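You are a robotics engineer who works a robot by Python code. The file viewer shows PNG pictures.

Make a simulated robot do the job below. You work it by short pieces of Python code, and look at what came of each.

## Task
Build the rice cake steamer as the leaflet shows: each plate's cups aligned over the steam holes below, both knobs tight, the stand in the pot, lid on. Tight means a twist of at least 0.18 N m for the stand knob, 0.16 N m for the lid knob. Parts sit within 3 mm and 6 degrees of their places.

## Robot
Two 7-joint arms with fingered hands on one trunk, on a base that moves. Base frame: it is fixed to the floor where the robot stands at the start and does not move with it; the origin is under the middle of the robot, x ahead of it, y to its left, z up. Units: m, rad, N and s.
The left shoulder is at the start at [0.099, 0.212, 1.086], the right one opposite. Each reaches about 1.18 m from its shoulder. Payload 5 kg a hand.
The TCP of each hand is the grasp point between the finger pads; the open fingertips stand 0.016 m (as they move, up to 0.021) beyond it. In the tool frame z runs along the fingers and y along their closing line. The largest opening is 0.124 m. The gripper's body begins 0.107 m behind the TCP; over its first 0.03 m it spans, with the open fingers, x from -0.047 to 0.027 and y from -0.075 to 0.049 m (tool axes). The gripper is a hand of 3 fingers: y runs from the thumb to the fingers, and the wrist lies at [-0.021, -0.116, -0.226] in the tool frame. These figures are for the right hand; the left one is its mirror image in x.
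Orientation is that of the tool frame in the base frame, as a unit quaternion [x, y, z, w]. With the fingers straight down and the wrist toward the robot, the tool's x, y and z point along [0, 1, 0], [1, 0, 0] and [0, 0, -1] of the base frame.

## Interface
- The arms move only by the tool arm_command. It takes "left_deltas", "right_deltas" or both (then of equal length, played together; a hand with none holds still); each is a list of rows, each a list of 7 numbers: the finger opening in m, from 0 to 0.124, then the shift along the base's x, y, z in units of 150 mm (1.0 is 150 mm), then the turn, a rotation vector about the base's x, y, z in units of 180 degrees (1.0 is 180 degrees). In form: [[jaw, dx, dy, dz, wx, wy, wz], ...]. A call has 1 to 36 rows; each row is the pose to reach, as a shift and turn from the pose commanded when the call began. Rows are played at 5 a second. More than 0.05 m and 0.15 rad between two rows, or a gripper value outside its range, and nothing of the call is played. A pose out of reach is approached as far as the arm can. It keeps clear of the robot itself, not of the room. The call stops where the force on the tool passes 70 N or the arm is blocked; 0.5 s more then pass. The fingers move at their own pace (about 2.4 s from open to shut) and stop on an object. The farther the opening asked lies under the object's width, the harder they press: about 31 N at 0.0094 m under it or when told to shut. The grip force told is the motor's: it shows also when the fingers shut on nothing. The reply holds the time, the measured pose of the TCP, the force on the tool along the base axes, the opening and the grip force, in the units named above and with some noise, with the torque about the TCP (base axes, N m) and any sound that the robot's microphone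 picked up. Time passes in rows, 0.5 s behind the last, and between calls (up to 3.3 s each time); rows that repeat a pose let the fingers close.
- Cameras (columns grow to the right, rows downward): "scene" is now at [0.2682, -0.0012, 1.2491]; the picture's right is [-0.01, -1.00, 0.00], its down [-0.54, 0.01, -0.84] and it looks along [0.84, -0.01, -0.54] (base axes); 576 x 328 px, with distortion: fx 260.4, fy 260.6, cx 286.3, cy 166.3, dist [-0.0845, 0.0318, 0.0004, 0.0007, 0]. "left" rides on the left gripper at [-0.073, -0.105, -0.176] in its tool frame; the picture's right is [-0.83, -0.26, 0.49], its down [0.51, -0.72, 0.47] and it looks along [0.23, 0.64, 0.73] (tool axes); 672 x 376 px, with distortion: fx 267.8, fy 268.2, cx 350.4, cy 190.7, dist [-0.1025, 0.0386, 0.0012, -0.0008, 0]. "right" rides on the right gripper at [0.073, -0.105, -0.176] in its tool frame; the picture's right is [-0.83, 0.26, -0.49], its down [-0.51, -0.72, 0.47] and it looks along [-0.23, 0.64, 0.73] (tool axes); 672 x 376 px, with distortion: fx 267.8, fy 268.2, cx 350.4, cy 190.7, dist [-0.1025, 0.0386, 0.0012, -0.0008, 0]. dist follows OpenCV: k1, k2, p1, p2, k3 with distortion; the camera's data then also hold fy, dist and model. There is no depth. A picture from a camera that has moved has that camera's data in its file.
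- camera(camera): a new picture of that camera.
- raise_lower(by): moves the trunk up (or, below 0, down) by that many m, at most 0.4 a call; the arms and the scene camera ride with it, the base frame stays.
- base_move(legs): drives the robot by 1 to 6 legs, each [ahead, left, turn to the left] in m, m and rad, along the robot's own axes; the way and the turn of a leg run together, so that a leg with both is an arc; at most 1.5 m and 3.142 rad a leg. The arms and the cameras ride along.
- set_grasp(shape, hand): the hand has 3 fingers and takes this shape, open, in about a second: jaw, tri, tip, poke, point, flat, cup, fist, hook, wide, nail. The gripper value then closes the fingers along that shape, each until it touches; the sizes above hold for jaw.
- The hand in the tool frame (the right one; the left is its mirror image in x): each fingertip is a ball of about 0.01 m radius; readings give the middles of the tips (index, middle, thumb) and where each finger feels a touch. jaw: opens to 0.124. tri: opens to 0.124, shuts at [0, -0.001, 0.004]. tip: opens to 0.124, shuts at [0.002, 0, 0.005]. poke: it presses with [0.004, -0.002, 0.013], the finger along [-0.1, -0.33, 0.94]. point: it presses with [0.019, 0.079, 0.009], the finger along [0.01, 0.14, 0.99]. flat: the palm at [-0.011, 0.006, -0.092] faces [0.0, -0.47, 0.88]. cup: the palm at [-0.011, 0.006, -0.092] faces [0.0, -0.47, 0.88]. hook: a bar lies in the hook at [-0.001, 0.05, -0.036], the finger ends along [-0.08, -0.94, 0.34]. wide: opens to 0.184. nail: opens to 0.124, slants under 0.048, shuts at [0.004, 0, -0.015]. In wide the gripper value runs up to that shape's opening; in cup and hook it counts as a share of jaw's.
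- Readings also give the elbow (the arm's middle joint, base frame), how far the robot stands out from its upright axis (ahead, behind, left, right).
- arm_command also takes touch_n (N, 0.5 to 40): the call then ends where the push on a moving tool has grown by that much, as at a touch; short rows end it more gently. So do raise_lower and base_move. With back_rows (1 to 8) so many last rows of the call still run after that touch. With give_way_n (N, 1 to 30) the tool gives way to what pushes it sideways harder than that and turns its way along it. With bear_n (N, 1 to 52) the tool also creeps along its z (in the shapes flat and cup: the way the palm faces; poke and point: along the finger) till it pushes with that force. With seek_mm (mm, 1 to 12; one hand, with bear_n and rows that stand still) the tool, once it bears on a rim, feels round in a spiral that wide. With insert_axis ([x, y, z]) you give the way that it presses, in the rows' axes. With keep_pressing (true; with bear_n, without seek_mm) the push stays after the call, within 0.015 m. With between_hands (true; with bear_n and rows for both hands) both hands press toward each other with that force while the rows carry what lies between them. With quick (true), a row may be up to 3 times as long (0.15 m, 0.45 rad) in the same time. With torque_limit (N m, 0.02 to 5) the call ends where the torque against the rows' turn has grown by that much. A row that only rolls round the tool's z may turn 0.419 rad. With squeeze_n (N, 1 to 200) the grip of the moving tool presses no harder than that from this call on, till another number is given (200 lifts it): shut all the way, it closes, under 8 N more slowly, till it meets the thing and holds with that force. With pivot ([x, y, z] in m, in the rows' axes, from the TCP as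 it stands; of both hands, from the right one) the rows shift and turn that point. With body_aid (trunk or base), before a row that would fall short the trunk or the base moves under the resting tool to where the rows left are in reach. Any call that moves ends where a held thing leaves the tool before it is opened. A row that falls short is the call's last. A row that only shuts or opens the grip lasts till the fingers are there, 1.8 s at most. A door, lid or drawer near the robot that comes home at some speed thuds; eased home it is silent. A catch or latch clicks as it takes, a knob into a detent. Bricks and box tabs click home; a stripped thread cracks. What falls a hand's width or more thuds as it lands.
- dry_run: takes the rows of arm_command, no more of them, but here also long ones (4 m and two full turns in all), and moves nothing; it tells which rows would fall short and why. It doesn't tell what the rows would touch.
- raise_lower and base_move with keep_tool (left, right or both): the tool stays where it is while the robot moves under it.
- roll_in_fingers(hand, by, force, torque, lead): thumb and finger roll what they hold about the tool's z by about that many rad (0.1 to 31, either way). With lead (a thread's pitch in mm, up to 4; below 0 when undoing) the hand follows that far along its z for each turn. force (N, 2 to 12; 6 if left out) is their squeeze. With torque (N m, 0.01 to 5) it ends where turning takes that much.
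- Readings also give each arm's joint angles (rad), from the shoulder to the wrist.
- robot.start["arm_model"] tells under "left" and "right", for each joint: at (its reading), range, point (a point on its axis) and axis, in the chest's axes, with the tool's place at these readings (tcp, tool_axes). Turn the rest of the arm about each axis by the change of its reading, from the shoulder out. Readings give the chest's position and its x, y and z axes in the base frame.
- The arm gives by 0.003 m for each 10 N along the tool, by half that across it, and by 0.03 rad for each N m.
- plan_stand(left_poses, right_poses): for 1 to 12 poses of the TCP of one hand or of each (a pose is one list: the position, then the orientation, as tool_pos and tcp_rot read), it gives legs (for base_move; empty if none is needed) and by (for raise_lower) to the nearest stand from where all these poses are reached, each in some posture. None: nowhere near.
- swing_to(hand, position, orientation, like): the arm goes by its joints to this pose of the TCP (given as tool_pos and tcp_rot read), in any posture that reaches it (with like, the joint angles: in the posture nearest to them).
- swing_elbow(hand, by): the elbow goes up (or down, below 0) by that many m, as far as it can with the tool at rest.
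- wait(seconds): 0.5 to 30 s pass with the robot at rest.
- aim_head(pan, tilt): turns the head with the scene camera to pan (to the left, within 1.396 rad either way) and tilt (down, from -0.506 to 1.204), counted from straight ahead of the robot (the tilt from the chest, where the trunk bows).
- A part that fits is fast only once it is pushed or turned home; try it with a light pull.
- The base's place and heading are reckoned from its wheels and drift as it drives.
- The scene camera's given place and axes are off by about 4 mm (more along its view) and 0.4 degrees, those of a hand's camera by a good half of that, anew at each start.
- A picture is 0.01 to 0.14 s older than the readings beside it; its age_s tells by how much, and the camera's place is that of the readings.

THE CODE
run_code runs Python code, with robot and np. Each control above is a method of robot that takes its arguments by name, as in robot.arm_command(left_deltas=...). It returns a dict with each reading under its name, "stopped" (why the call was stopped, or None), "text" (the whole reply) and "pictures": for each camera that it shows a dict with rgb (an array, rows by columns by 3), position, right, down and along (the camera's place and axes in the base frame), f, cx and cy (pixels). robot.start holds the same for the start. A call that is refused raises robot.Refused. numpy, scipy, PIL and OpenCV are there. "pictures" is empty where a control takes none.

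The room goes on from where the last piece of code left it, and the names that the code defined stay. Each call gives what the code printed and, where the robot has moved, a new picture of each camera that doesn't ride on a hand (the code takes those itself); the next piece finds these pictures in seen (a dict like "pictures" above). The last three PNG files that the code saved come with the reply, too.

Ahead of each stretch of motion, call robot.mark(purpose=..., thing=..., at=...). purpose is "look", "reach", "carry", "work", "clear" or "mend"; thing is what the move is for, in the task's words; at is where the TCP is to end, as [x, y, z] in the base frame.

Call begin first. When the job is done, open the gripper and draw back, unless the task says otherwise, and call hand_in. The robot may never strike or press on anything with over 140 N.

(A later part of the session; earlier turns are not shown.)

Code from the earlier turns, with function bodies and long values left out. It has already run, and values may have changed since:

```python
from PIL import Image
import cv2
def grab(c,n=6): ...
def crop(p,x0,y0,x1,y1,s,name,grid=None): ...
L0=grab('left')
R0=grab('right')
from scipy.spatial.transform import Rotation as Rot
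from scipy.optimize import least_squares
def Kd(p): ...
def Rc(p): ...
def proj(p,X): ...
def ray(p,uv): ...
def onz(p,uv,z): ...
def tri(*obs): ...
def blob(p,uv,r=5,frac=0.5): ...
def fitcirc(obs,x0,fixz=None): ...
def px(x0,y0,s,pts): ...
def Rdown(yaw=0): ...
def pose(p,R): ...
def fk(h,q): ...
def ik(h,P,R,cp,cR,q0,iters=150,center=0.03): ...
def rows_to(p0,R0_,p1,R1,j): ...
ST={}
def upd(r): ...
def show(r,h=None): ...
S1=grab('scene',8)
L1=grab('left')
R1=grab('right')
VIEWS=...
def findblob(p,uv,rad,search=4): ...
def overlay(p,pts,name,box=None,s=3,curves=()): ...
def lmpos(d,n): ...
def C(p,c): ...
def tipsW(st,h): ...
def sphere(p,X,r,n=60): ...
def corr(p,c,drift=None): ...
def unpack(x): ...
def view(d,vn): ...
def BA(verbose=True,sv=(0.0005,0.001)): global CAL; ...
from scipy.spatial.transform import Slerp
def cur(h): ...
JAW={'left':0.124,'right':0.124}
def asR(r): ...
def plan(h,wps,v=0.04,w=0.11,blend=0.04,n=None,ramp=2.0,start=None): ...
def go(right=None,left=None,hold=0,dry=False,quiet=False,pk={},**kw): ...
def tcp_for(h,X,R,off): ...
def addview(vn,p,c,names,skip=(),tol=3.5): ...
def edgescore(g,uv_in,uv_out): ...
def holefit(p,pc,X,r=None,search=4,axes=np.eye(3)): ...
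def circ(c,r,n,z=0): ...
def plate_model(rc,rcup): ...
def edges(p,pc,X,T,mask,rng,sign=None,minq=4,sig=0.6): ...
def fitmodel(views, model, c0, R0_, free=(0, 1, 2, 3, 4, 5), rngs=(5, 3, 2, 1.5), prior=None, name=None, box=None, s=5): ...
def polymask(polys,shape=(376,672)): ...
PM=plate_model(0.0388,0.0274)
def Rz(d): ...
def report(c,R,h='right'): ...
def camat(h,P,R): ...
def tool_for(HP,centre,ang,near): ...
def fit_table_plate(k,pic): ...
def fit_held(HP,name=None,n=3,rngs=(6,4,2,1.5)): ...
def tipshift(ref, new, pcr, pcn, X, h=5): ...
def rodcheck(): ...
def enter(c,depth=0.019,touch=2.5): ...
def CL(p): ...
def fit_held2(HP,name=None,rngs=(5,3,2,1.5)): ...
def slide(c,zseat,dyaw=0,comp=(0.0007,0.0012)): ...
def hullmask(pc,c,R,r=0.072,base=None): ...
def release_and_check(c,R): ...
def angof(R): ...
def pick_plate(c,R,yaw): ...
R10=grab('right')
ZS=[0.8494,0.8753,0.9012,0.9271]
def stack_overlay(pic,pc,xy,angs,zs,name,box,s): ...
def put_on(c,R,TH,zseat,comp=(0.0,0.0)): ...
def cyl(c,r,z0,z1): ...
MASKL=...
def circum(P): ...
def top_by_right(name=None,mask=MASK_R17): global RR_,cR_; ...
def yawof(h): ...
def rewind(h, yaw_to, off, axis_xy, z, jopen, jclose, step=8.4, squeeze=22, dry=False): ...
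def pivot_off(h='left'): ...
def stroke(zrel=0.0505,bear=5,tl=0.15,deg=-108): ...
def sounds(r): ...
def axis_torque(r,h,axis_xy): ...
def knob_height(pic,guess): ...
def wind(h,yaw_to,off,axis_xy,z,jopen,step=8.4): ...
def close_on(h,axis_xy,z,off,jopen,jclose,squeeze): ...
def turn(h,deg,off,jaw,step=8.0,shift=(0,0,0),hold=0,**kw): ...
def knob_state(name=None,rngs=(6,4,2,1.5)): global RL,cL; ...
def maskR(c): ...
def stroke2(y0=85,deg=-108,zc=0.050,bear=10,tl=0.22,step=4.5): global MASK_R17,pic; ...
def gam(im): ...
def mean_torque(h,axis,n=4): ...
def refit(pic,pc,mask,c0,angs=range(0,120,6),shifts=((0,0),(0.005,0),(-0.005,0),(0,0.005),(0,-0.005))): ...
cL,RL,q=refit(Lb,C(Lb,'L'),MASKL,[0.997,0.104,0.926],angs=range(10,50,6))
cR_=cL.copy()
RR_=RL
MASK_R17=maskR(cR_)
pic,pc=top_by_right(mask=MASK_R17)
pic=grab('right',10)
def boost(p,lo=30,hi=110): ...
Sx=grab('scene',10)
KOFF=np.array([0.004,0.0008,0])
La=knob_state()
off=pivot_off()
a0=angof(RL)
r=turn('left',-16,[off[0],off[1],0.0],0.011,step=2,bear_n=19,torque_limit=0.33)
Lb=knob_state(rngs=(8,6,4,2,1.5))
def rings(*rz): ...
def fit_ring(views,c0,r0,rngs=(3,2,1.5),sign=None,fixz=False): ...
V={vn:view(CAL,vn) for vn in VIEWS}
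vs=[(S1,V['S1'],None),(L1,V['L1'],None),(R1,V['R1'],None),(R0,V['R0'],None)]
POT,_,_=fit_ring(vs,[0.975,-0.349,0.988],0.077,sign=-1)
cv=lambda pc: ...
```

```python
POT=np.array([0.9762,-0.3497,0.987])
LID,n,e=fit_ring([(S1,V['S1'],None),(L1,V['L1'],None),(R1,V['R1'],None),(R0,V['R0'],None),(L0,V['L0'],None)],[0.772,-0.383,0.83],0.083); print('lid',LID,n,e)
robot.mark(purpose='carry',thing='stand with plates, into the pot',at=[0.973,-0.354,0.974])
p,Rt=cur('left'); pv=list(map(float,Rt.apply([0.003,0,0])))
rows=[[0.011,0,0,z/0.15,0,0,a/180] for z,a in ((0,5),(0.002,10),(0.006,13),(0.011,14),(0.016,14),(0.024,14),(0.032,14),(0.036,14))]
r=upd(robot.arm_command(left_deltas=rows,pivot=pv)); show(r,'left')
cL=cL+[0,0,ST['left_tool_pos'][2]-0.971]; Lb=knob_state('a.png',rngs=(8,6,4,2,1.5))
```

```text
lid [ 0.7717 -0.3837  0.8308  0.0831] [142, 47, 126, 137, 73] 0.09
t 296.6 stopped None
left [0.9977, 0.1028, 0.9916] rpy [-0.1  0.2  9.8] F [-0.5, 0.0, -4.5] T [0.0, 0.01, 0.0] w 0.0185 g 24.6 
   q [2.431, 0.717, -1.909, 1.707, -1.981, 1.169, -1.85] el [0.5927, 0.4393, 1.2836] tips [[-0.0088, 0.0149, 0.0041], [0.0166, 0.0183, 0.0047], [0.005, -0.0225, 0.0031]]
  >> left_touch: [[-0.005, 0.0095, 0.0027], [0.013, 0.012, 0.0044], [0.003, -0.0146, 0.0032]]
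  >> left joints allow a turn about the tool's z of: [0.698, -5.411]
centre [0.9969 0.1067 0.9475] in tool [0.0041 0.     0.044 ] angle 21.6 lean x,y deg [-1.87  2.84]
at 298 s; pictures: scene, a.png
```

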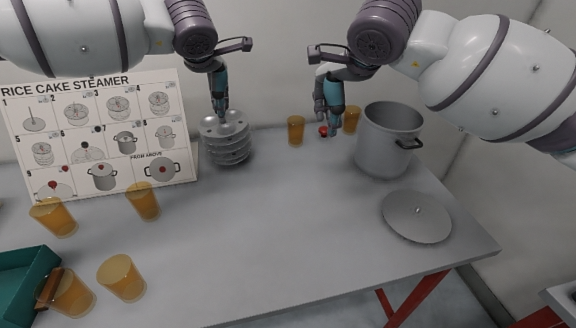

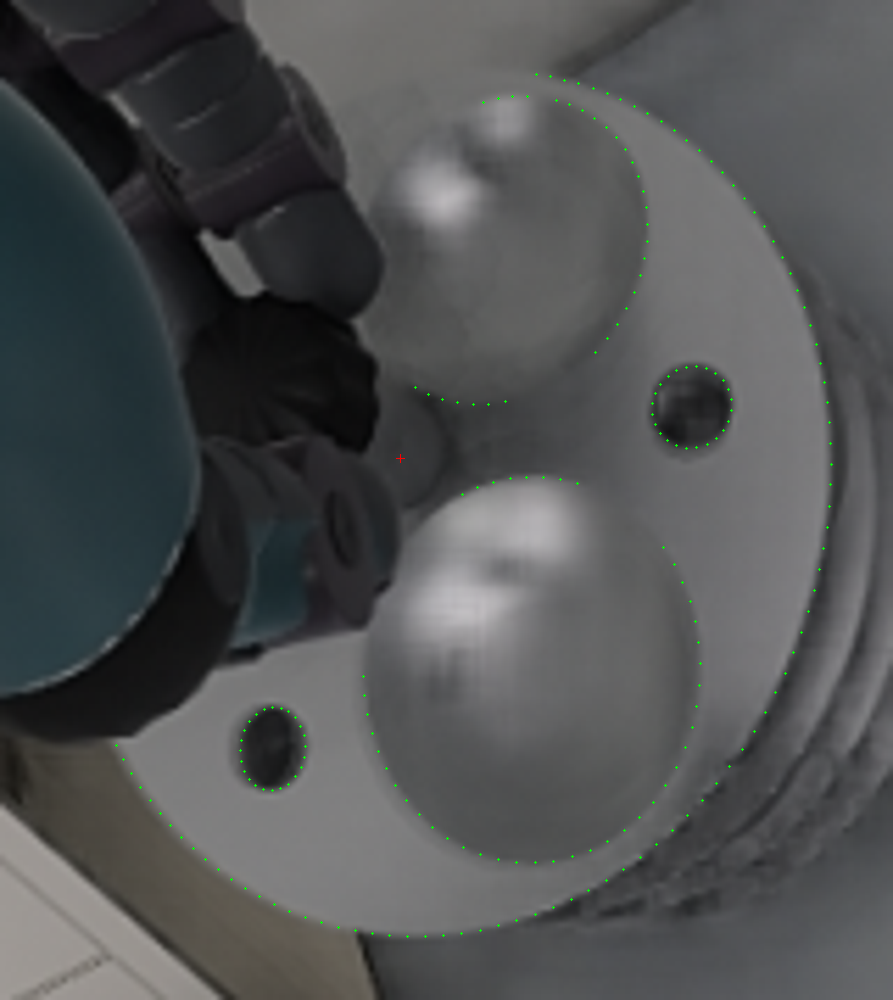

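```python
p10=C(R10,'R'); ax=[np.array([LID[0],LID[1],z]) for z in (0.83,0.835,0.84,0.845,0.85,0.855)]
a=overlay(R10,list(proj(p10,ax)),'a.png',(440,340,485,372),18)
b=overlay(S1,list(proj(V['S1'],ax)),'a.png',(400,196,432,228),18)
im=Image.new('RGB',(1400,576)); im.paste(a,(0,0)); im.paste(b,(815,0)); im.save('a.png')
for l,r_ in [((860,668),(440,535)),((1075,525),(585,580))]:
    print('handle corner',tri((V['L1'],px(505,60,7,[l])[0]),(V['R1'],px(190,125,6,[r_])[0])))
```

```text
handle corner (array([ 0.8706, -0.3495,  0.9571]), [array([0.3, 0.5]), array([ 0.3, -0.3])])
handle corner (array([ 0.8785, -0.3974,  0.9592]), [array([-0.3, -0.5]), array([-0.3,  0.3])])
at 298 s; pictures: a.png
```

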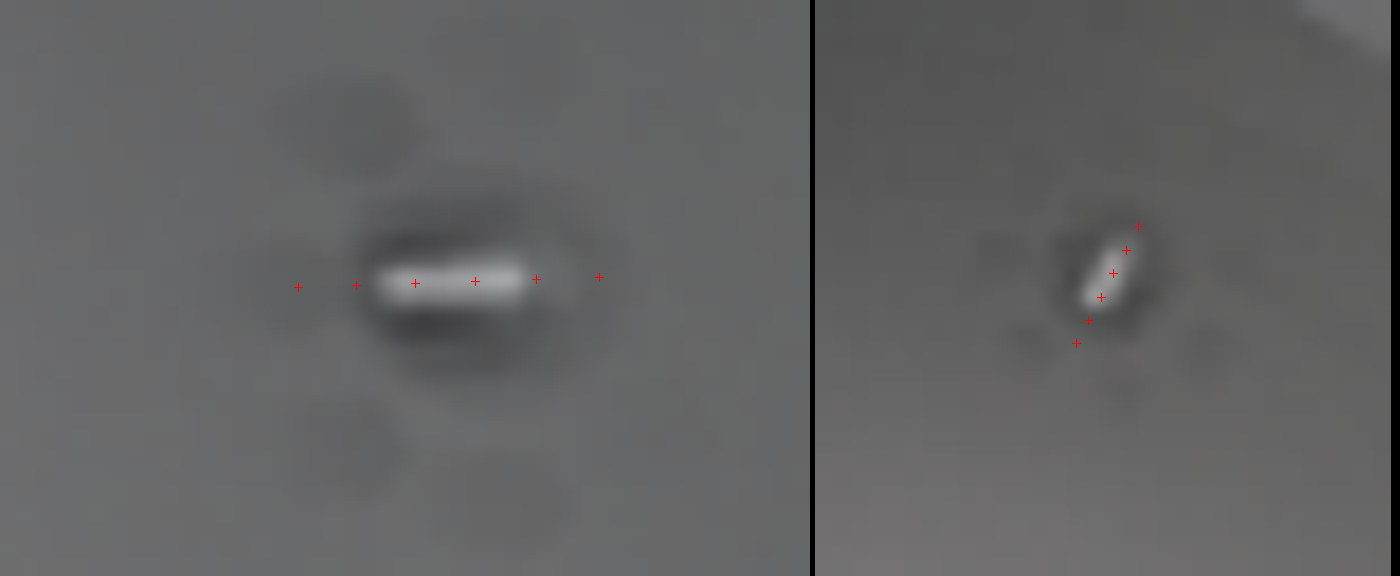

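```python
r=upd(robot.set_grasp(shape='nail',hand='right')); JAW['right']=0.124
p,Rt=cur('left'); HS=(Rt.inv().apply(cL-p),Rt.inv()*RL)
a_now=angof(RL); Pp,Rp=tool_for(HS,[POT[0],POT[1],POT[2]+0.104+0.022],a_now-38,-28)
print(Pp,(Rp*Rdown(0).inv()).as_euler('xyz',degrees=True))
Rmid=Slerp([0,1],Rot.concatenate([Rt,Rp]))(0.3)
Lw=[(p+[-0.003,-0.015,0.07],None),(np.array([0.985,0.02,Pp[2]+0.005]),Rmid),(Pp+[0,0.02,0.005],Rp),(Pp,Rp)]
Rw=[(np.array([0.76,-0.29,1.03]),0,0.06),(np.array([LID[0]-0.005,LID[1],0.92]),0,0.016),(np.array([LID[0]-0.005,LID[1],0.90]),0,0.016)]
go(right=Rw,left=Lw,dry=True,pk=dict(v=0.026,w=0.06,blend=0.03,ramp=3))
```

```text
[ 0.9742 -0.3559  1.1566] [  3.0409   1.4523 -28.2828]
25 rows every row is in reach
left fingertips at the last pose, as now bent (base frame): [[0.985, -0.371, 1.153], [0.997, -0.349, 1.154], [0.955, -0.345, 1.156]]
right fingertips at the last pose, as now bent (base frame): [[0.833, -0.384, 0.895], [0.761, -0.397, 0.954], [0.693, -0.384, 0.897]]
at 299 s; pictures: scene
```

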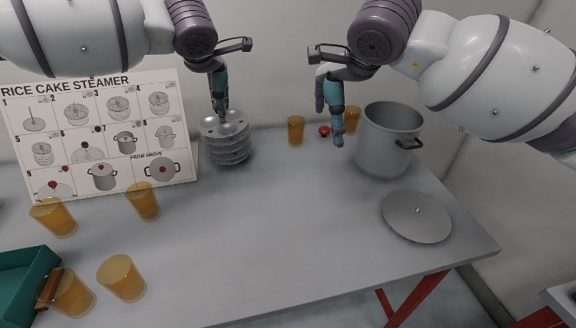

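```python
r=go(right=Rw,left=Lw,pk=dict(v=0.026,w=0.06,blend=0.03,ramp=3))
p,Rt=cur('left'); cL=p+Rt.apply(HS[0]); RL=Rt*HS[1]
L20=knob_state('a.png',rngs=(8,6,4,2,1.5)); R20=grab('right'); S20=grab('scene')
Image.fromarray(L20['rgb']).resize((1344,752),Image.LANCZOS).save('l.png')
Image.fromarray(R20['rgb']).resize((1344,752),Image.LANCZOS).save('r.png')
```

```text
t 304.6 stopped None
left [0.9769, -0.3547, 1.1591] rpy [  2.9   1.2 -28.2] F [-0.4, -0.7, -6.0] T [-0.04, 0.01, 0.04] w 0.0181 g 23.3 
   q [2.461, -0.042, -1.613, 1.091, -1.676, 1.215, -2.442] el [0.675, 0.0931, 1.3329] tips [[-0.008, 0.0148, 0.0039], [0.0174, 0.0167, 0.0046], [-0.0006, -0.0228, 0.0033]]
right [0.7663, -0.3847, 0.9001] rpy [0.2 0.3 0.3] F [0.3, 0.1, -0.1] T [0.0, -0.03, 0.0] w 0.0168 g 0.1 
   q [1.573, 1.333, -1.084, 2.272, -2.217, 1.22, -2.164] el [0.3484, -0.7297, 1.1119] tips [[0.0051, 0.0191, -0.0145], [-0.0132, -0.0044, -0.0564], [0.004, -0.0187, -0.0162]]
  >> left_touch: [[-0.0038, 0.0105, 0.0031], [0.0133, 0.0108, 0.0041], [0.0007, -0.0153, 0.0029]]
  >> left joints allow a turn about the tool's z of: [0.349, -1.222]
  >> right joints allow a turn about the tool's z of: [5.411, -0.524]
centre [ 0.979  -0.3501  1.1152] in tool [0.0028 0.0006 0.0441] angle 110.2 lean x,y deg [-1.52  1.63]
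at 305 s; pictures: scene, a.png, l.png, r.png
```

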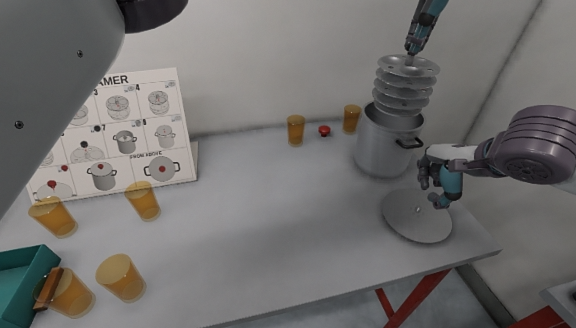

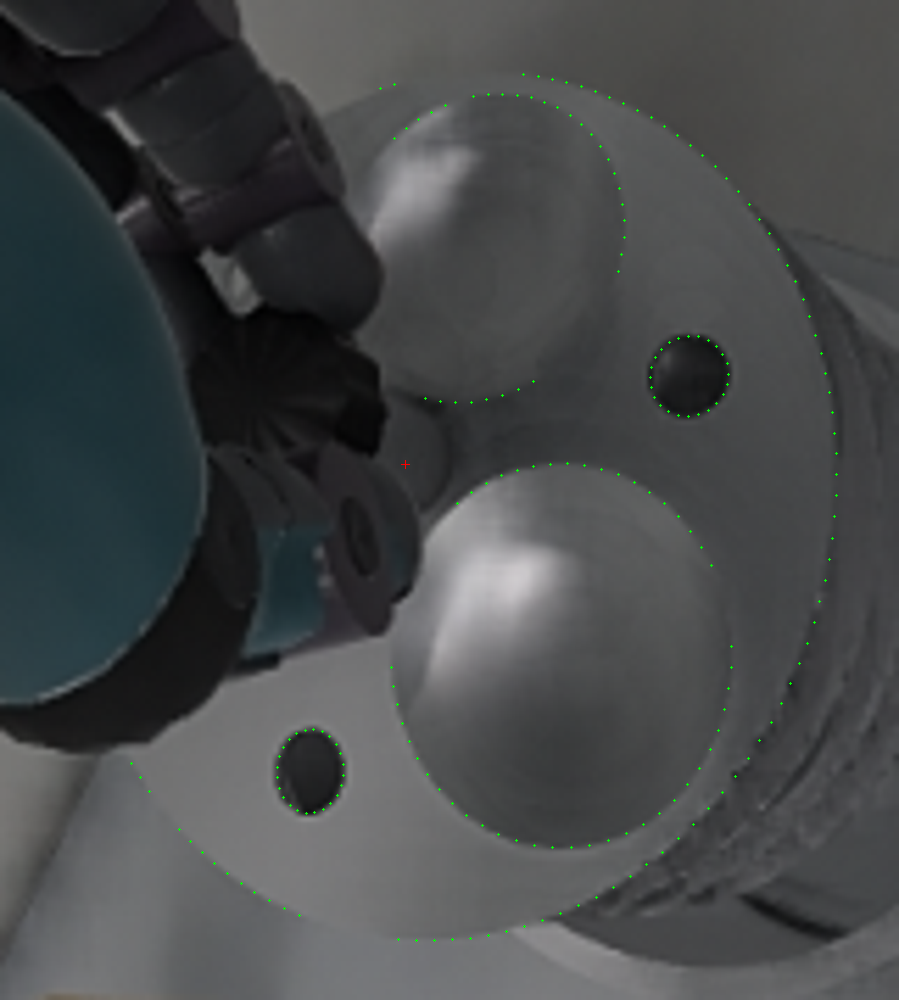

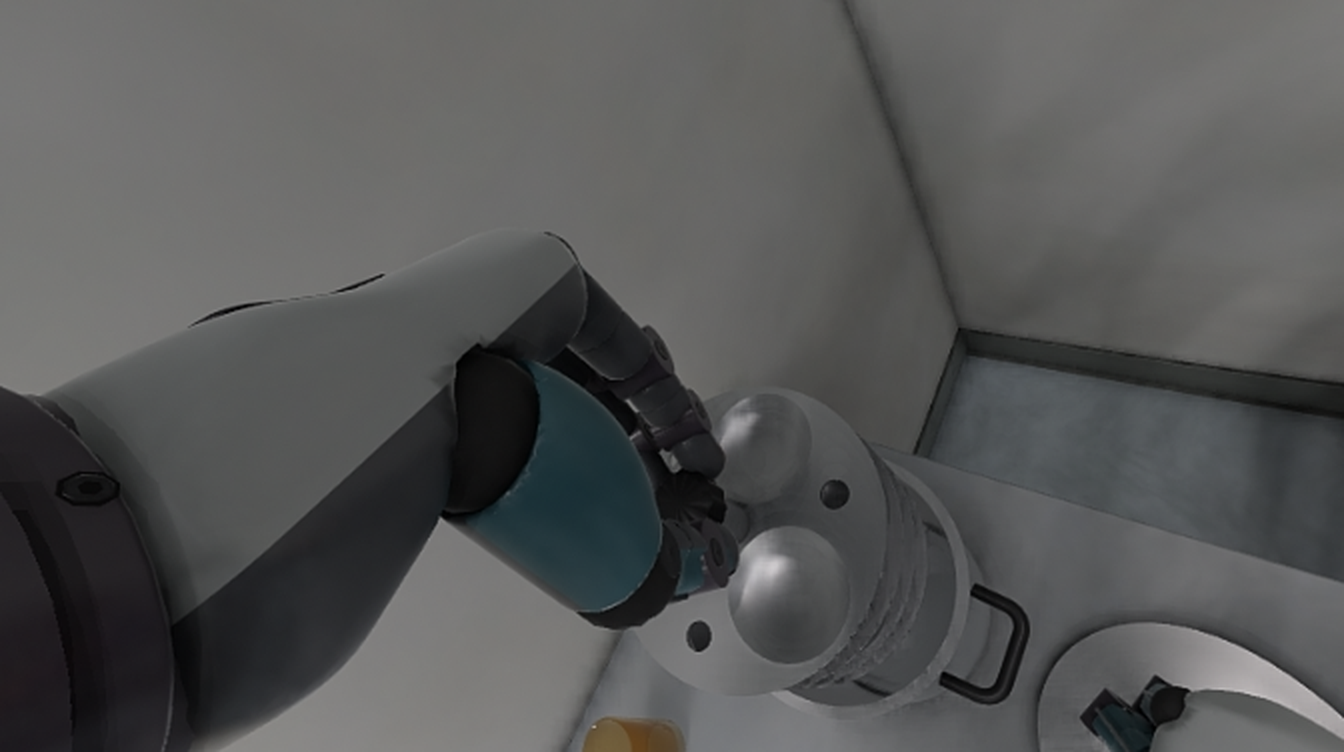

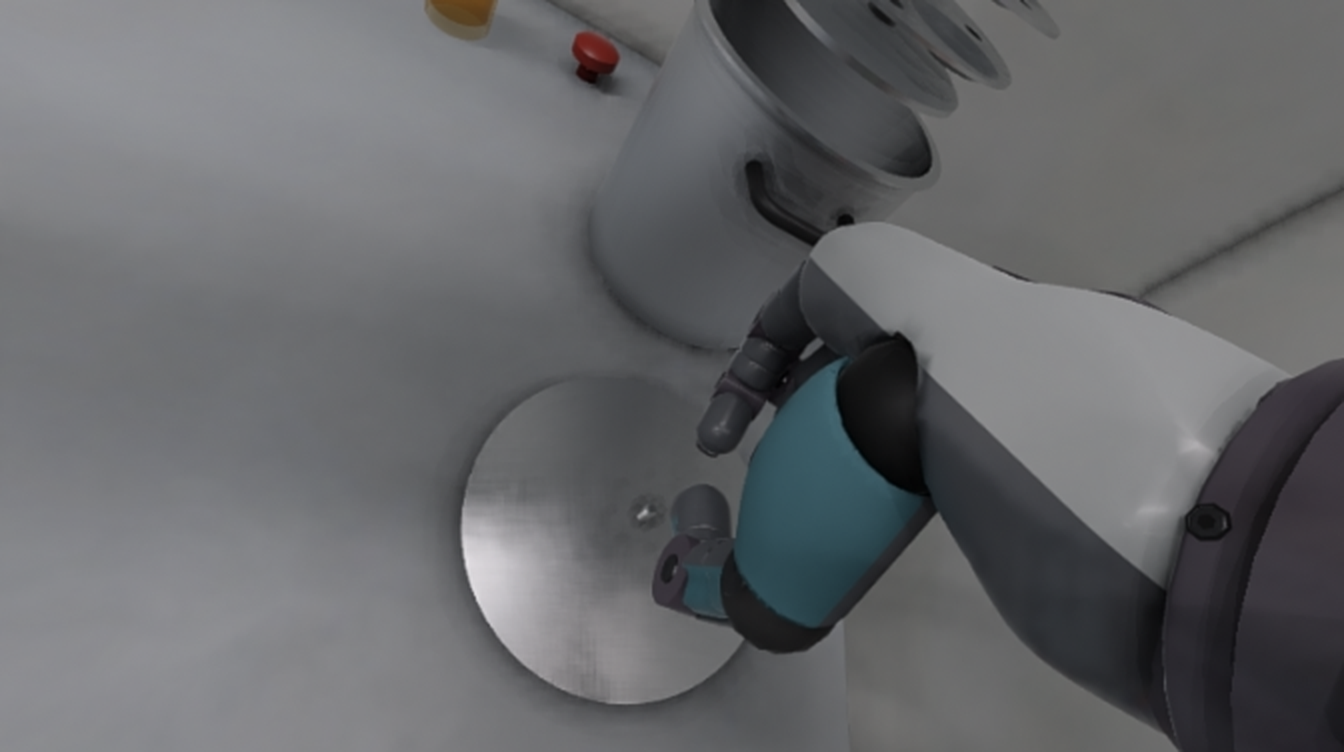

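```python
def stackmask(pc,c,R,shape=(376,672)):
    pts=np.vstack([proj(pc,c+R.apply(circ((0,0),0.0712,60,z)[0])) for z in (0,-0.078)]); return polymask([cv2.convexHull(pts.astype(np.float32))[:,0]],shape)
def pot_in(pic,pc,mask,c0,fixz=True,name=None,box=None,s=6):
    M=rings((0.0758,0,200)); x=np.array(c0,float)
    for rng in (5,3,2,1.5):
        uv,nr,ok,q=edges(pic,pc,x+M[0],M[1],mask,rng,np.full(200,1))
        r=least_squares(lambda y:((proj(pc,np.r_[y[:2],c0[2] if fixz else y[2]]+M[0][ok])-uv[ok])*nr[ok]).sum(1),x,x_scale=1e-3,loss='cauchy',f_scale=0.4); x=np.r_[r.x[:2],c0[2] if fixz else r.x[2]]
    if name: overlay(pic,[],name,box,s,[proj(pc,x+M[0][ok])])
    return x,int(ok.sum()),round(float(np.median(np.abs(r.fun))),2)
pcL=C(L20,'L'); m=stackmask(pcL,cL,RL)|MASKL
print(pot_in(L20,pcL,m,POT,name='a.png',box=(360,200,530,376))); print(pot_in(L20,pcL,m,POT,False))
pcS=C(S20,'S'); print('scene pot',pot_in(S20,pcS,stackmask(pcS,cL-[0,0,0.02],RL,(328,576)),POT))
cS,RS,q=fitmodel([(S20,pcS,None)],PM,cL,RL,rngs=(3,2,1.5)); print('scene top plate',end=' '); report(cS,RS,'left')
def stack_overlay2(pic,pc,c,R,name,box,s,dang=(0,0,0,0)):
    cv=[];m=np.zeros(pic['rgb'].shape[:2],np.uint8)
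    for i in range(4):
        ci=c+R.apply([0,0,-0.0259*i]); uv=proj(pc,ci+(R*Rz(60*i+dang[i])).apply(PM[0])); ok=(uv[:,0]>0)&(uv[:,1]>0)&(uv[:,0]<m.shape[1]-1)&(uv[:,1]<m.shape[0]-1); uv=uv[ok]
        cv.append(uv[m[np.round(uv[:,1]).astype(int),np.round(uv[:,0]).astype(int)]==0][::2]); m|=polymask([proj(pc,ci+R.apply(circ((0,0),0.0702,90)[0]))],m.shape)
    return overlay(pic,[],name,box,s,cv)
stack_overlay2(boost(grab('scene',10),20,150),pcS,cS,RS,'b.png',(355,45,445,135),12)
```

```text
(array([ 0.9767, -0.3495,  0.987 ]), 81, 0.09)
(array([ 0.9769, -0.3494,  0.9854]), 82, 0.08)
scene pot (array([ 0.9745, -0.3481,  0.987 ]), 107, 0.12)
scene top plate centre [ 0.9791 -0.3506  1.1146] in tool [0.0024 0.0009 0.0446] angle 107.5 lean x,y deg [-1.8   1.83]
at 305 s; pictures: a.png, b.png
```

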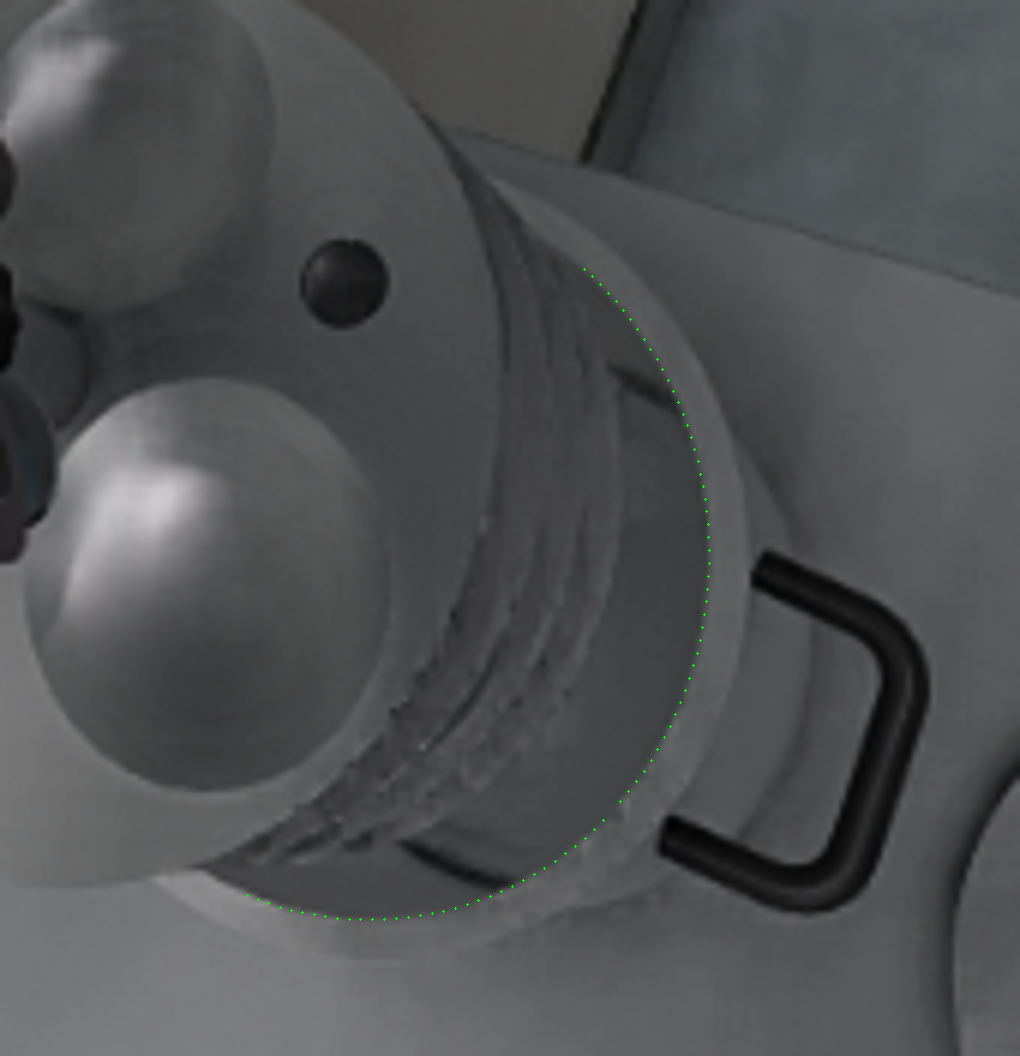

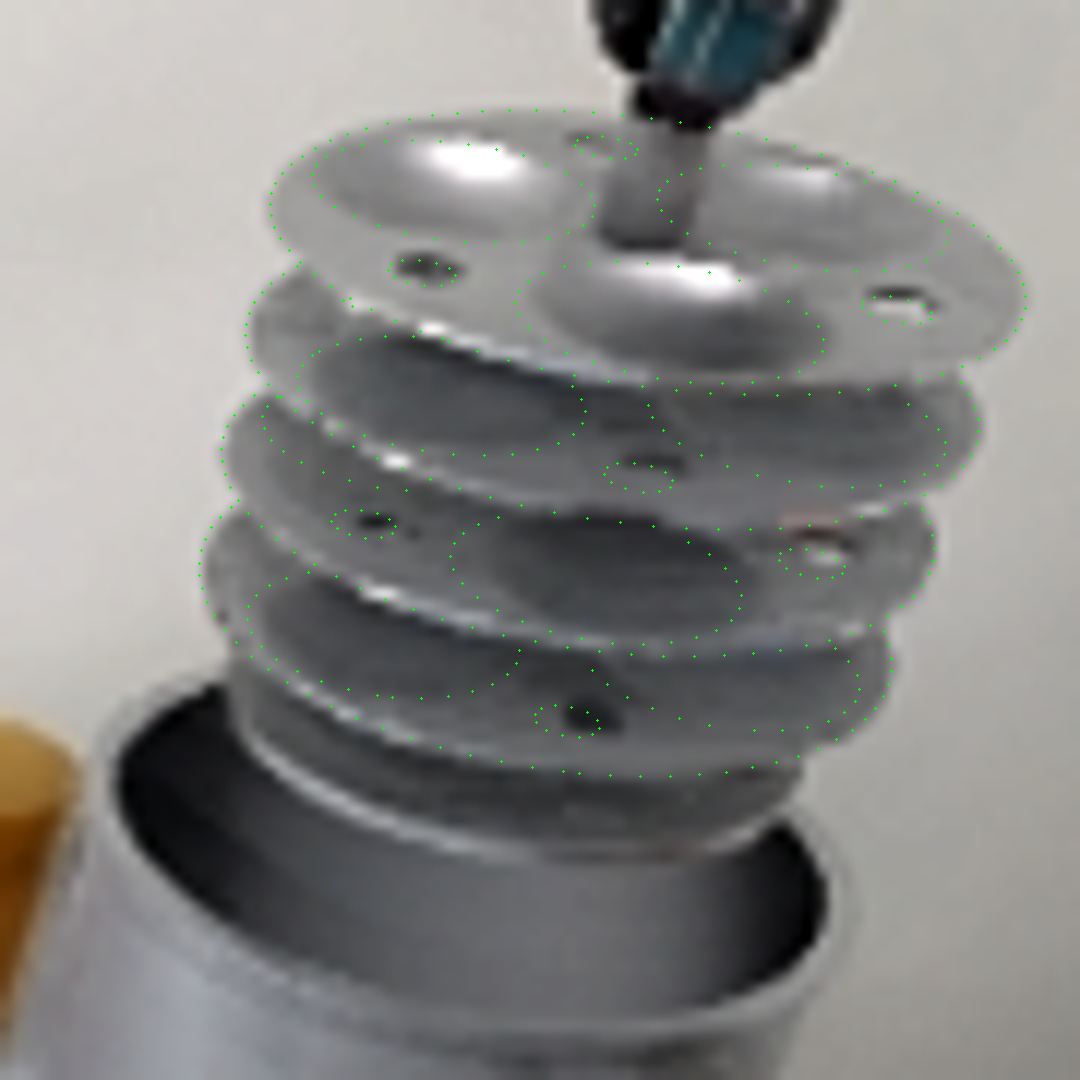

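```python
POTL=np.array([0.9768,-0.3495,0.987])
p,Rt=cur('left'); HS=(Rt.inv().apply(cL-p),Rt.inv()*RL)
Pp,Rp=tool_for(HS,[POTL[0],POTL[1],POT[2]+0.078+0.008],angof(RL),-28); print((Rp*Rdown(0).inv()).as_euler('xyz',degrees=True))
r=go(left=[(Pp+[0,0,0.025],Rp),(Pp,Rp)],pk=dict(v=0.012,w=0.02,blend=0.004))
p,Rt=cur('left'); cL=p+Rt.apply(HS[0]); RL=Rt*HS[1]
L21=knob_state(); pcL=C(L21,'L'); print(pot_in(L21,pcL,stackmask(pcL,cL,RL)|MASKL,POTL),pot_in(L21,pcL,stackmask(pcL,cL,RL)|MASKL,POTL,False))
R21=grab('right',10); S21=grab('scene',12)
stack_overlay2(boost(S21,20,150),C(S21,'S'),cL+[-0.001,0.0005,0],RL,'b.png',(352,60,442,140),13)
stack_overlay2(boost(R21,10,130),C(R21,'R'),cL,RL,'c.png',(340,0,520,110),7)
```

```text
[  3.5884   3.3393 -28.1691]
t 306.6 stopped None
left [0.975, -0.3575, 1.1162] rpy [  3.7   3.7 -28.1] F [-0.2, 0.2, -4.6] T [0.04, -0.02, -0.02] w 0.0181 g 22.6 
   q [2.423, -0.052, -1.639, 1.096, -1.686, 1.215, -2.435] el [0.6786, 0.0868, 1.3112] tips [[-0.0091, 0.0145, 0.0038], [0.0153, 0.0169, 0.0054], [0.0003, -0.0219, 0.003]]
  >> left_touch: [[-0.0054, 0.0106, 0.0026], [0.0123, 0.0128, 0.004], [0.0012, -0.0149, 0.0028]]
  >> left joints allow a turn about the tool's z of: [0.349, -1.222]
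centre [ 0.9758 -0.352   1.0726] in tool [0.0024 0.0009 0.0439] angle 107.5 lean x,y deg [0.5  0.68]
(array([ 0.9765, -0.3515,  0.987 ]), 57, 0.14) (array([ 0.9765, -0.3514,  0.9862]), 58, 0.12)
at 307 s; pictures: scene, b.png, c.png
```

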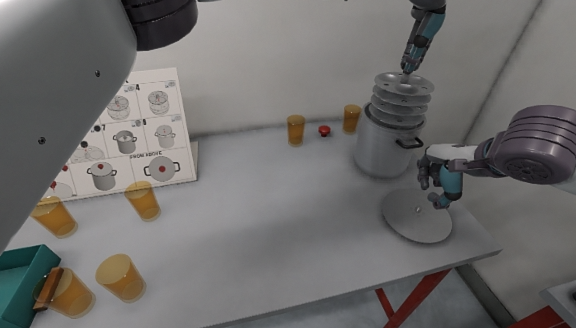

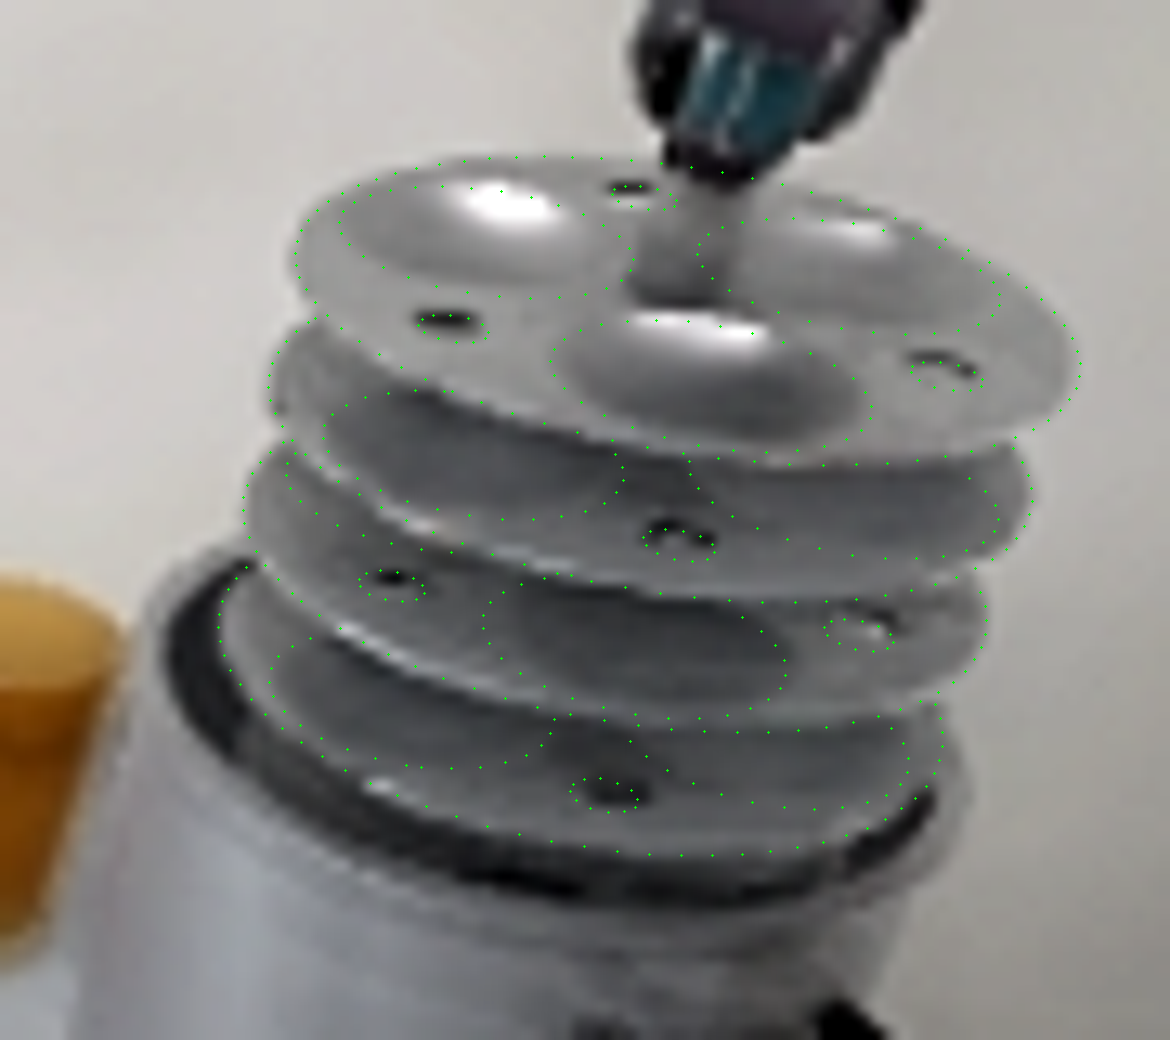

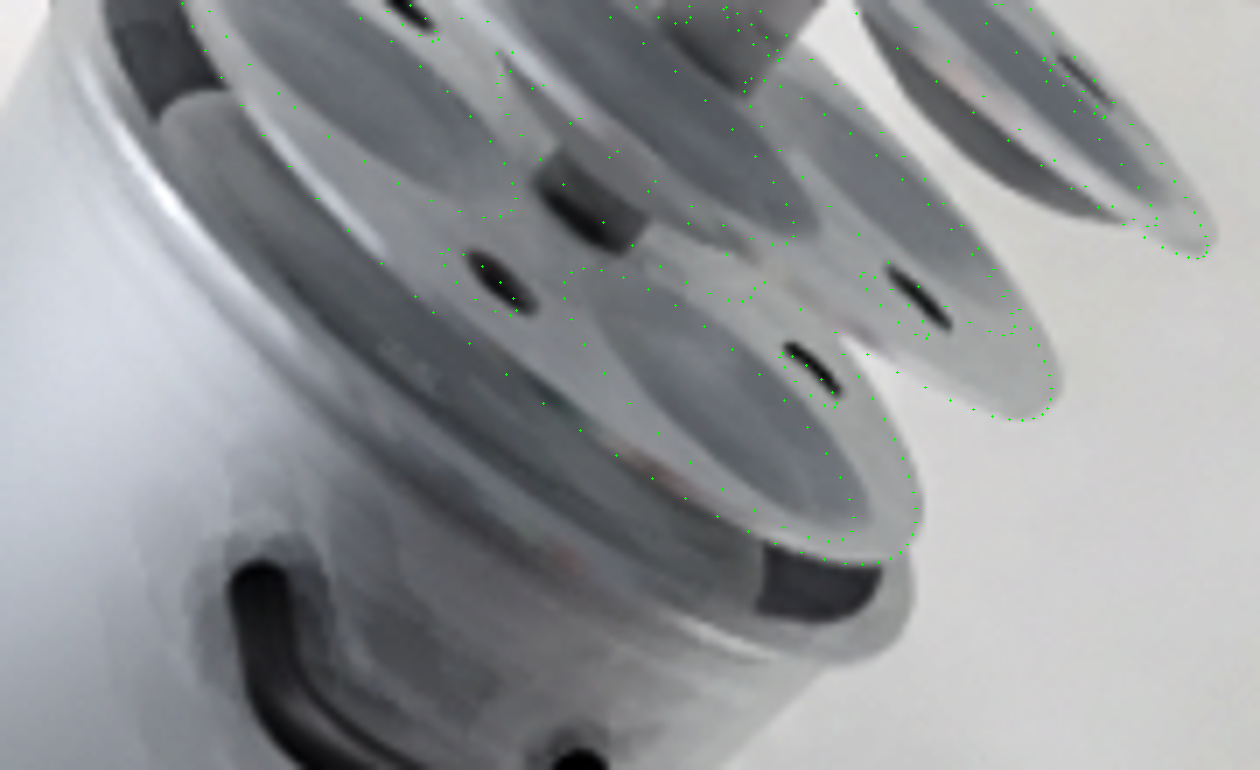

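```python
def stack_angles(pic,pc,c,R,holes,mask=None):
    # rims fix the stack's place in this picture; each hole then gives its plate's angle
    P=[];T=[]
    for i in range(4):
        a,b=circ((0,0),0.0702,120,-0.0259*i); vis=np.ones(120,bool); uv=proj(pc,c+R.apply(a))
        for j in range(i):
            poly=proj(pc,c+R.apply(circ((0,0),0.0725,90,-0.0259*j)[0])).astype(np.float32); vis&=np.array([cv2.pointPolygonTest(poly,tuple(map(float,u)),True)<-1 for u in uv])
        P.append(a[vis]);T.append(b[vis])
    c2,R2_,q=fitmodel([(pic,pc,mask)],(np.vstack(P),np.vstack(T),None),c,R,free=(0,1,2),rngs=(2.5,2,1.5),prior=np.array([0.001]*3+[1]*3)); print('rim fit shift mm',np.round((c2-c)*1000,1),q)
    for i,uv in holes:
        a=np.radians(np.arange(0,360,0.1)); X=c2+R.apply(np.c_[0.05*np.cos(a),0.05*np.sin(a),np.full(len(a),-0.0259*i-0.0005)]); d=np.linalg.norm(proj(pc,X)-uv,axis=1)
        dev=(np.degrees(a)-60*i+60)%120-60; d2=np.where(np.abs(dev)<15,d,99); k=d2.argmin(); s=np.linalg.norm(proj(pc,X[(k+10)%3600])-proj(pc,X[k]))
        print('  plate',4-i,'off by',round(dev[k],1),'deg  resid px',round(d[k],2),' px/deg',round(s,2))
stack_angles(R21,C(R21,'R'),cL,RL,[(3,px(340,0,7,[(502,283)])[0]),(3,px(340,0,7,[(812,369)])[0]),(2,px(340,0,7,[(918,297)])[0]),(2,px(340,0,7,[(408,8)])[0]),(1,px(340,0,7,[(1085,80)])[0])])
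stack_angles(S21,C(S21,'S'),cL,RL,[(i,px(352,60,13,[u])[0]) for i,u in [(0,(447,323)),(0,(941,367)),(0,(630,193)),(1,(680,538)),(2,(394,582)),(2,(869,624)),(3,(614,792))]])
stack_angles(S20,C(S20,'S'),cS,RS,[(i,px(355,45,12,[u])[0]) for i,u in [(0,(428,268)),(0,(900,303)),(0,(592,146)),(1,(652,470)),(2,(378,524)),(2,(822,548)),(3,(592,718))]])
```

```text
rim fit shift mm [-4.4  0.5  1.7] (np.int64(162), 0.17)
  plate 1 off by 2.7 deg  resid px 2.32  px/deg 0.97
  plate 1 off by 3.6 deg  resid px 0.88  px/deg 0.49
  plate 2 off by 4.8 deg  resid px 2.2  px/deg 0.39
  plate 2 off by 14.9 deg  resid px 16.06  px/deg 0.6
  plate 3 off by 0.9 deg  resid px 0.98  px/deg 0.49
rim fit shift mm [-1.3  1.3 -0.2] (np.int64(308), 0.2)
  plate 4 off by -2.2 deg  resid px 0.55  px/deg 0.25
  plate 4 off by 4.8 deg  resid px 0.77  px/deg 0.16
  plate 4 off by 2.3 deg  resid px 0.6  px/deg 0.35
  plate 3 off by 1.0 deg  resid px 0.93  px/deg 0.38
  plate 2 off by 0.2 deg  resid px 0.83  px/deg 0.26
  plate 2 off by 9.4 deg  resid px 0.23  px/deg 0.16
  plate 1 off by 3.0 deg  resid px 0.68  px/deg 0.36
rim fit shift mm [-0.3  0.  -0.3] (np.int64(317), 0.17)
  plate 4 off by 0.1 deg  resid px 0.96  px/deg 0.27
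  plate 4 off by 5.9 deg  resid px 0.45  px/deg 0.16
  plate 4 off by 3.2 deg  resid px 0.41  px/deg 0.36
  plate 3 off by 2.7 deg  resid px 1.1  px/deg 0.4
  plate 2 off by 3.0 deg  resid px 1.04  px/deg 0.28
  plate 2 off by 11.5 deg  resid px 0.2  px/deg 0.16
  plate 1 off by 5.6 deg  resid px 0.78  px/deg 0.37
at 307 s; pictures: none, as the robot has not moved
```

```python
zs=np.r_[0.004,np.arange(0.014,0.13,0.012),0.132]
rows=[[0.011,min(1,(i+1)/2)*0.0012/0.15,min(1,(i+1)/2)*0.0012/0.15,-z/0.15,0,0,0] for i,z in enumerate(zs)]
r=upd(robot.arm_command(left_deltas=[list(map(float,x)) for x in rows],touch_n=3)); show(r,'left')
p,Rt=cur('left'); cL=p+Rt.apply(HS[0])
def in_pot(name='a.png'):
    global cL,RL
    pic=grab('left',6); pc=C(pic,'L'); x,n,e=pot_in(pic,pc,MASKL,POTL,False,name='b.png',box=(270,150,500,376),s=4)
    outside=1-polymask([proj(pc,x+circ((0,0),0.0745,90)[0])])
    cL,RL,q=fitmodel([(boost(pic,10,130),pc,MASKL|outside)],PM,cL,RL,rngs=(6,4,2,1.5),name=name); report(cL,RL,'left')
    foot=cL-0.104*RL.apply([0,0,1]); print('pot',x,n,e,'plate fit',q,'top off mm',np.round((cL-x)*1000,1),'foot off mm',np.round((foot-x)*1000,1)); return x,foot,pic
x,foot,L22=in_pot()
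```

```text
t 313.2 stopped None
left [0.9762, -0.3562, 0.9851] rpy [  3.7   3.7 -28.1] F [0.5, -0.6, -5.4] T [0.0, 0.0, -0.04] w 0.0191 g 25.6 
   q [2.224, -0.028, -1.642, 1.175, -1.899, 1.154, -2.344] el [0.6996, 0.0975, 1.2245] tips [[-0.0079, 0.0161, 0.0038], [0.0151, 0.0171, 0.004], [-0.0013, -0.0219, 0.0022]]
  >> left_touch: [[-0.0045, 0.0111, 0.0031], [0.011, 0.0131, 0.0029], [0.0001, -0.0145, 0.0032]]
  >> left joints allow a turn about the tool's z of: [0.349, -1.222]
centre [ 0.9761 -0.3502  0.9404] in tool [ 0.0023 -0.      0.045 ] angle 110.7 lean x,y deg [-0.44  0.84]
pot [ 0.9759 -0.3499  0.9842] 123 0.07 plate fit (np.int64(159), 0.18) top off mm [  0.2  -0.3 -43.8] foot off mm [   1.    -1.9 -147.8]
at 314 s; pictures: scene, b.png, a.png
```

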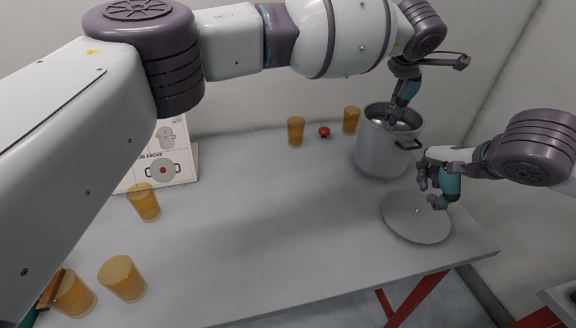

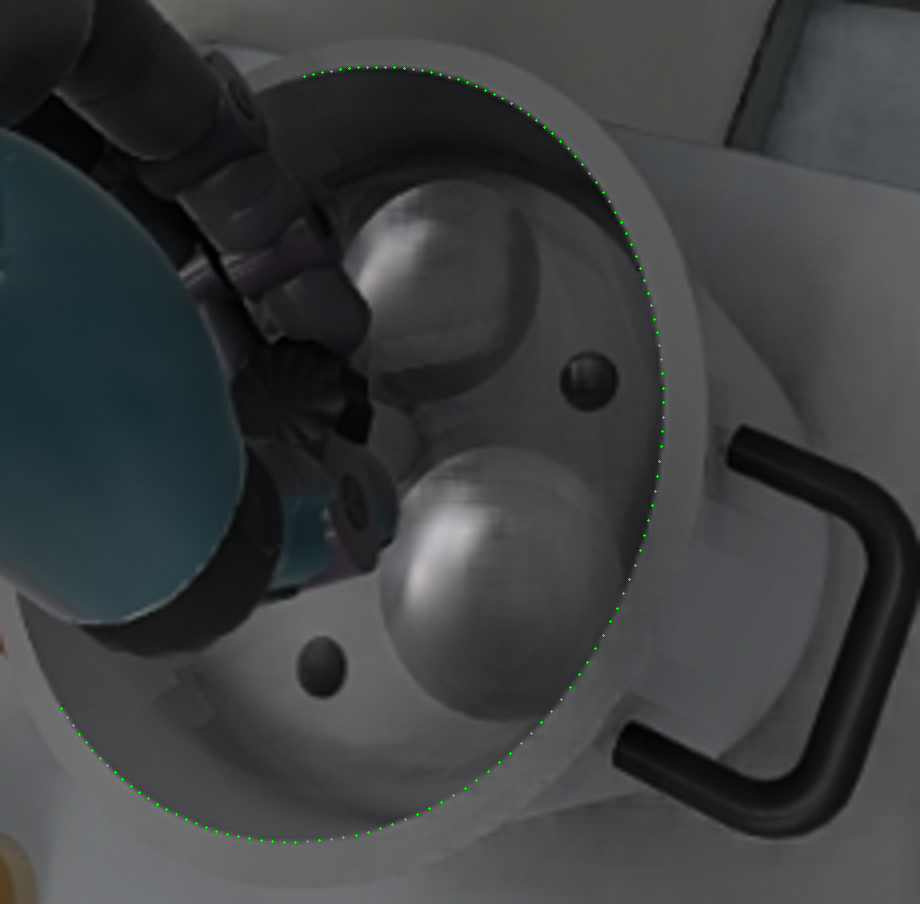

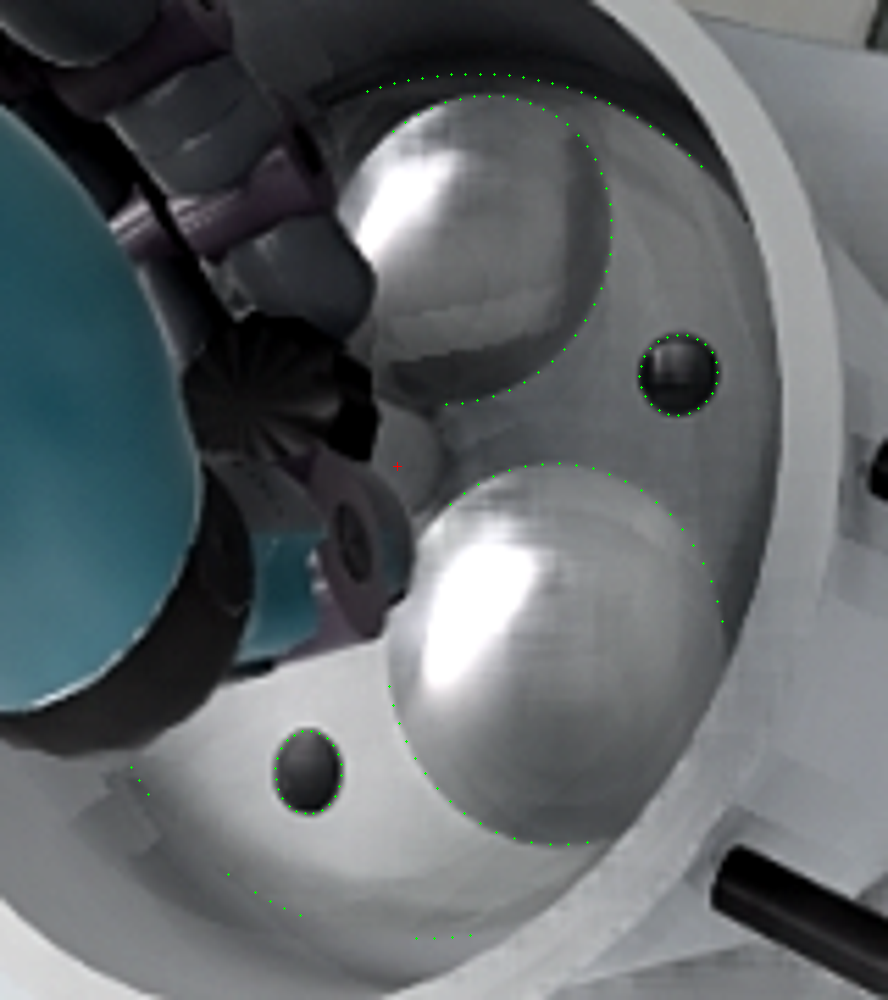

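```python
zs=[0.002,0.005,0.008,0.010,0.012,0.014,0.016,0.018,0.020,0.022,0.024]
rows=[[0.011,-0.0007/0.15,0.0013/0.15,-z/0.15,0,0,0] for z in zs]
r=upd(robot.arm_command(left_deltas=rows,touch_n=5)); show(r,'left')
p,Rt=cur('left'); cL=p+Rt.apply(HS[0]); x,foot,L22=in_pot()
```

```text
t 316.0 stopped stopped in row 8 (left hand): the force on the tool changed by as much as was asked; the commanded pose now lies on the row's line, as far along as the tool got
left [0.9758, -0.3535, 0.9714] rpy [  3.7   3.7 -28.1] F [0.5, -0.5, -3.6] T [-0.01, 0.06, -0.01] w 0.0191 g 25.6 
   q [2.21, -0.026, -1.653, 1.18, -1.909, 1.141, -2.337] el [0.6987, 0.0985, 1.2203] tips [[-0.0079, 0.0161, 0.0038], [0.0151, 0.0171, 0.004], [-0.0006, -0.0217, 0.0027]]
  >> left_touch: [[-0.004, 0.0103, 0.0032], [0.0111, 0.0112, 0.0022], [0.0009, -0.0154, 0.0026]]
  >> left joints allow a turn about the tool's z of: [0.349, -1.222]
  >> stopped in row 8 (left hand): the force on the tool changed by as much as was asked; the commanded pose now lies on the row's line, as far along as the tool got
centre [ 0.9776 -0.3493  0.9294] in tool [0.0019 0.0023 0.0421] angle 110.6 lean x,y deg [-0.91 -0.21]
pot [ 0.9772 -0.351   0.9854] 120 0.08 plate fit (np.int64(144), 0.15) top off mm [  0.4   1.7 -56. ] foot off mm [   2.     2.1 -160. ]
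at 316 s; pictures: scene, b.png, a.png
```

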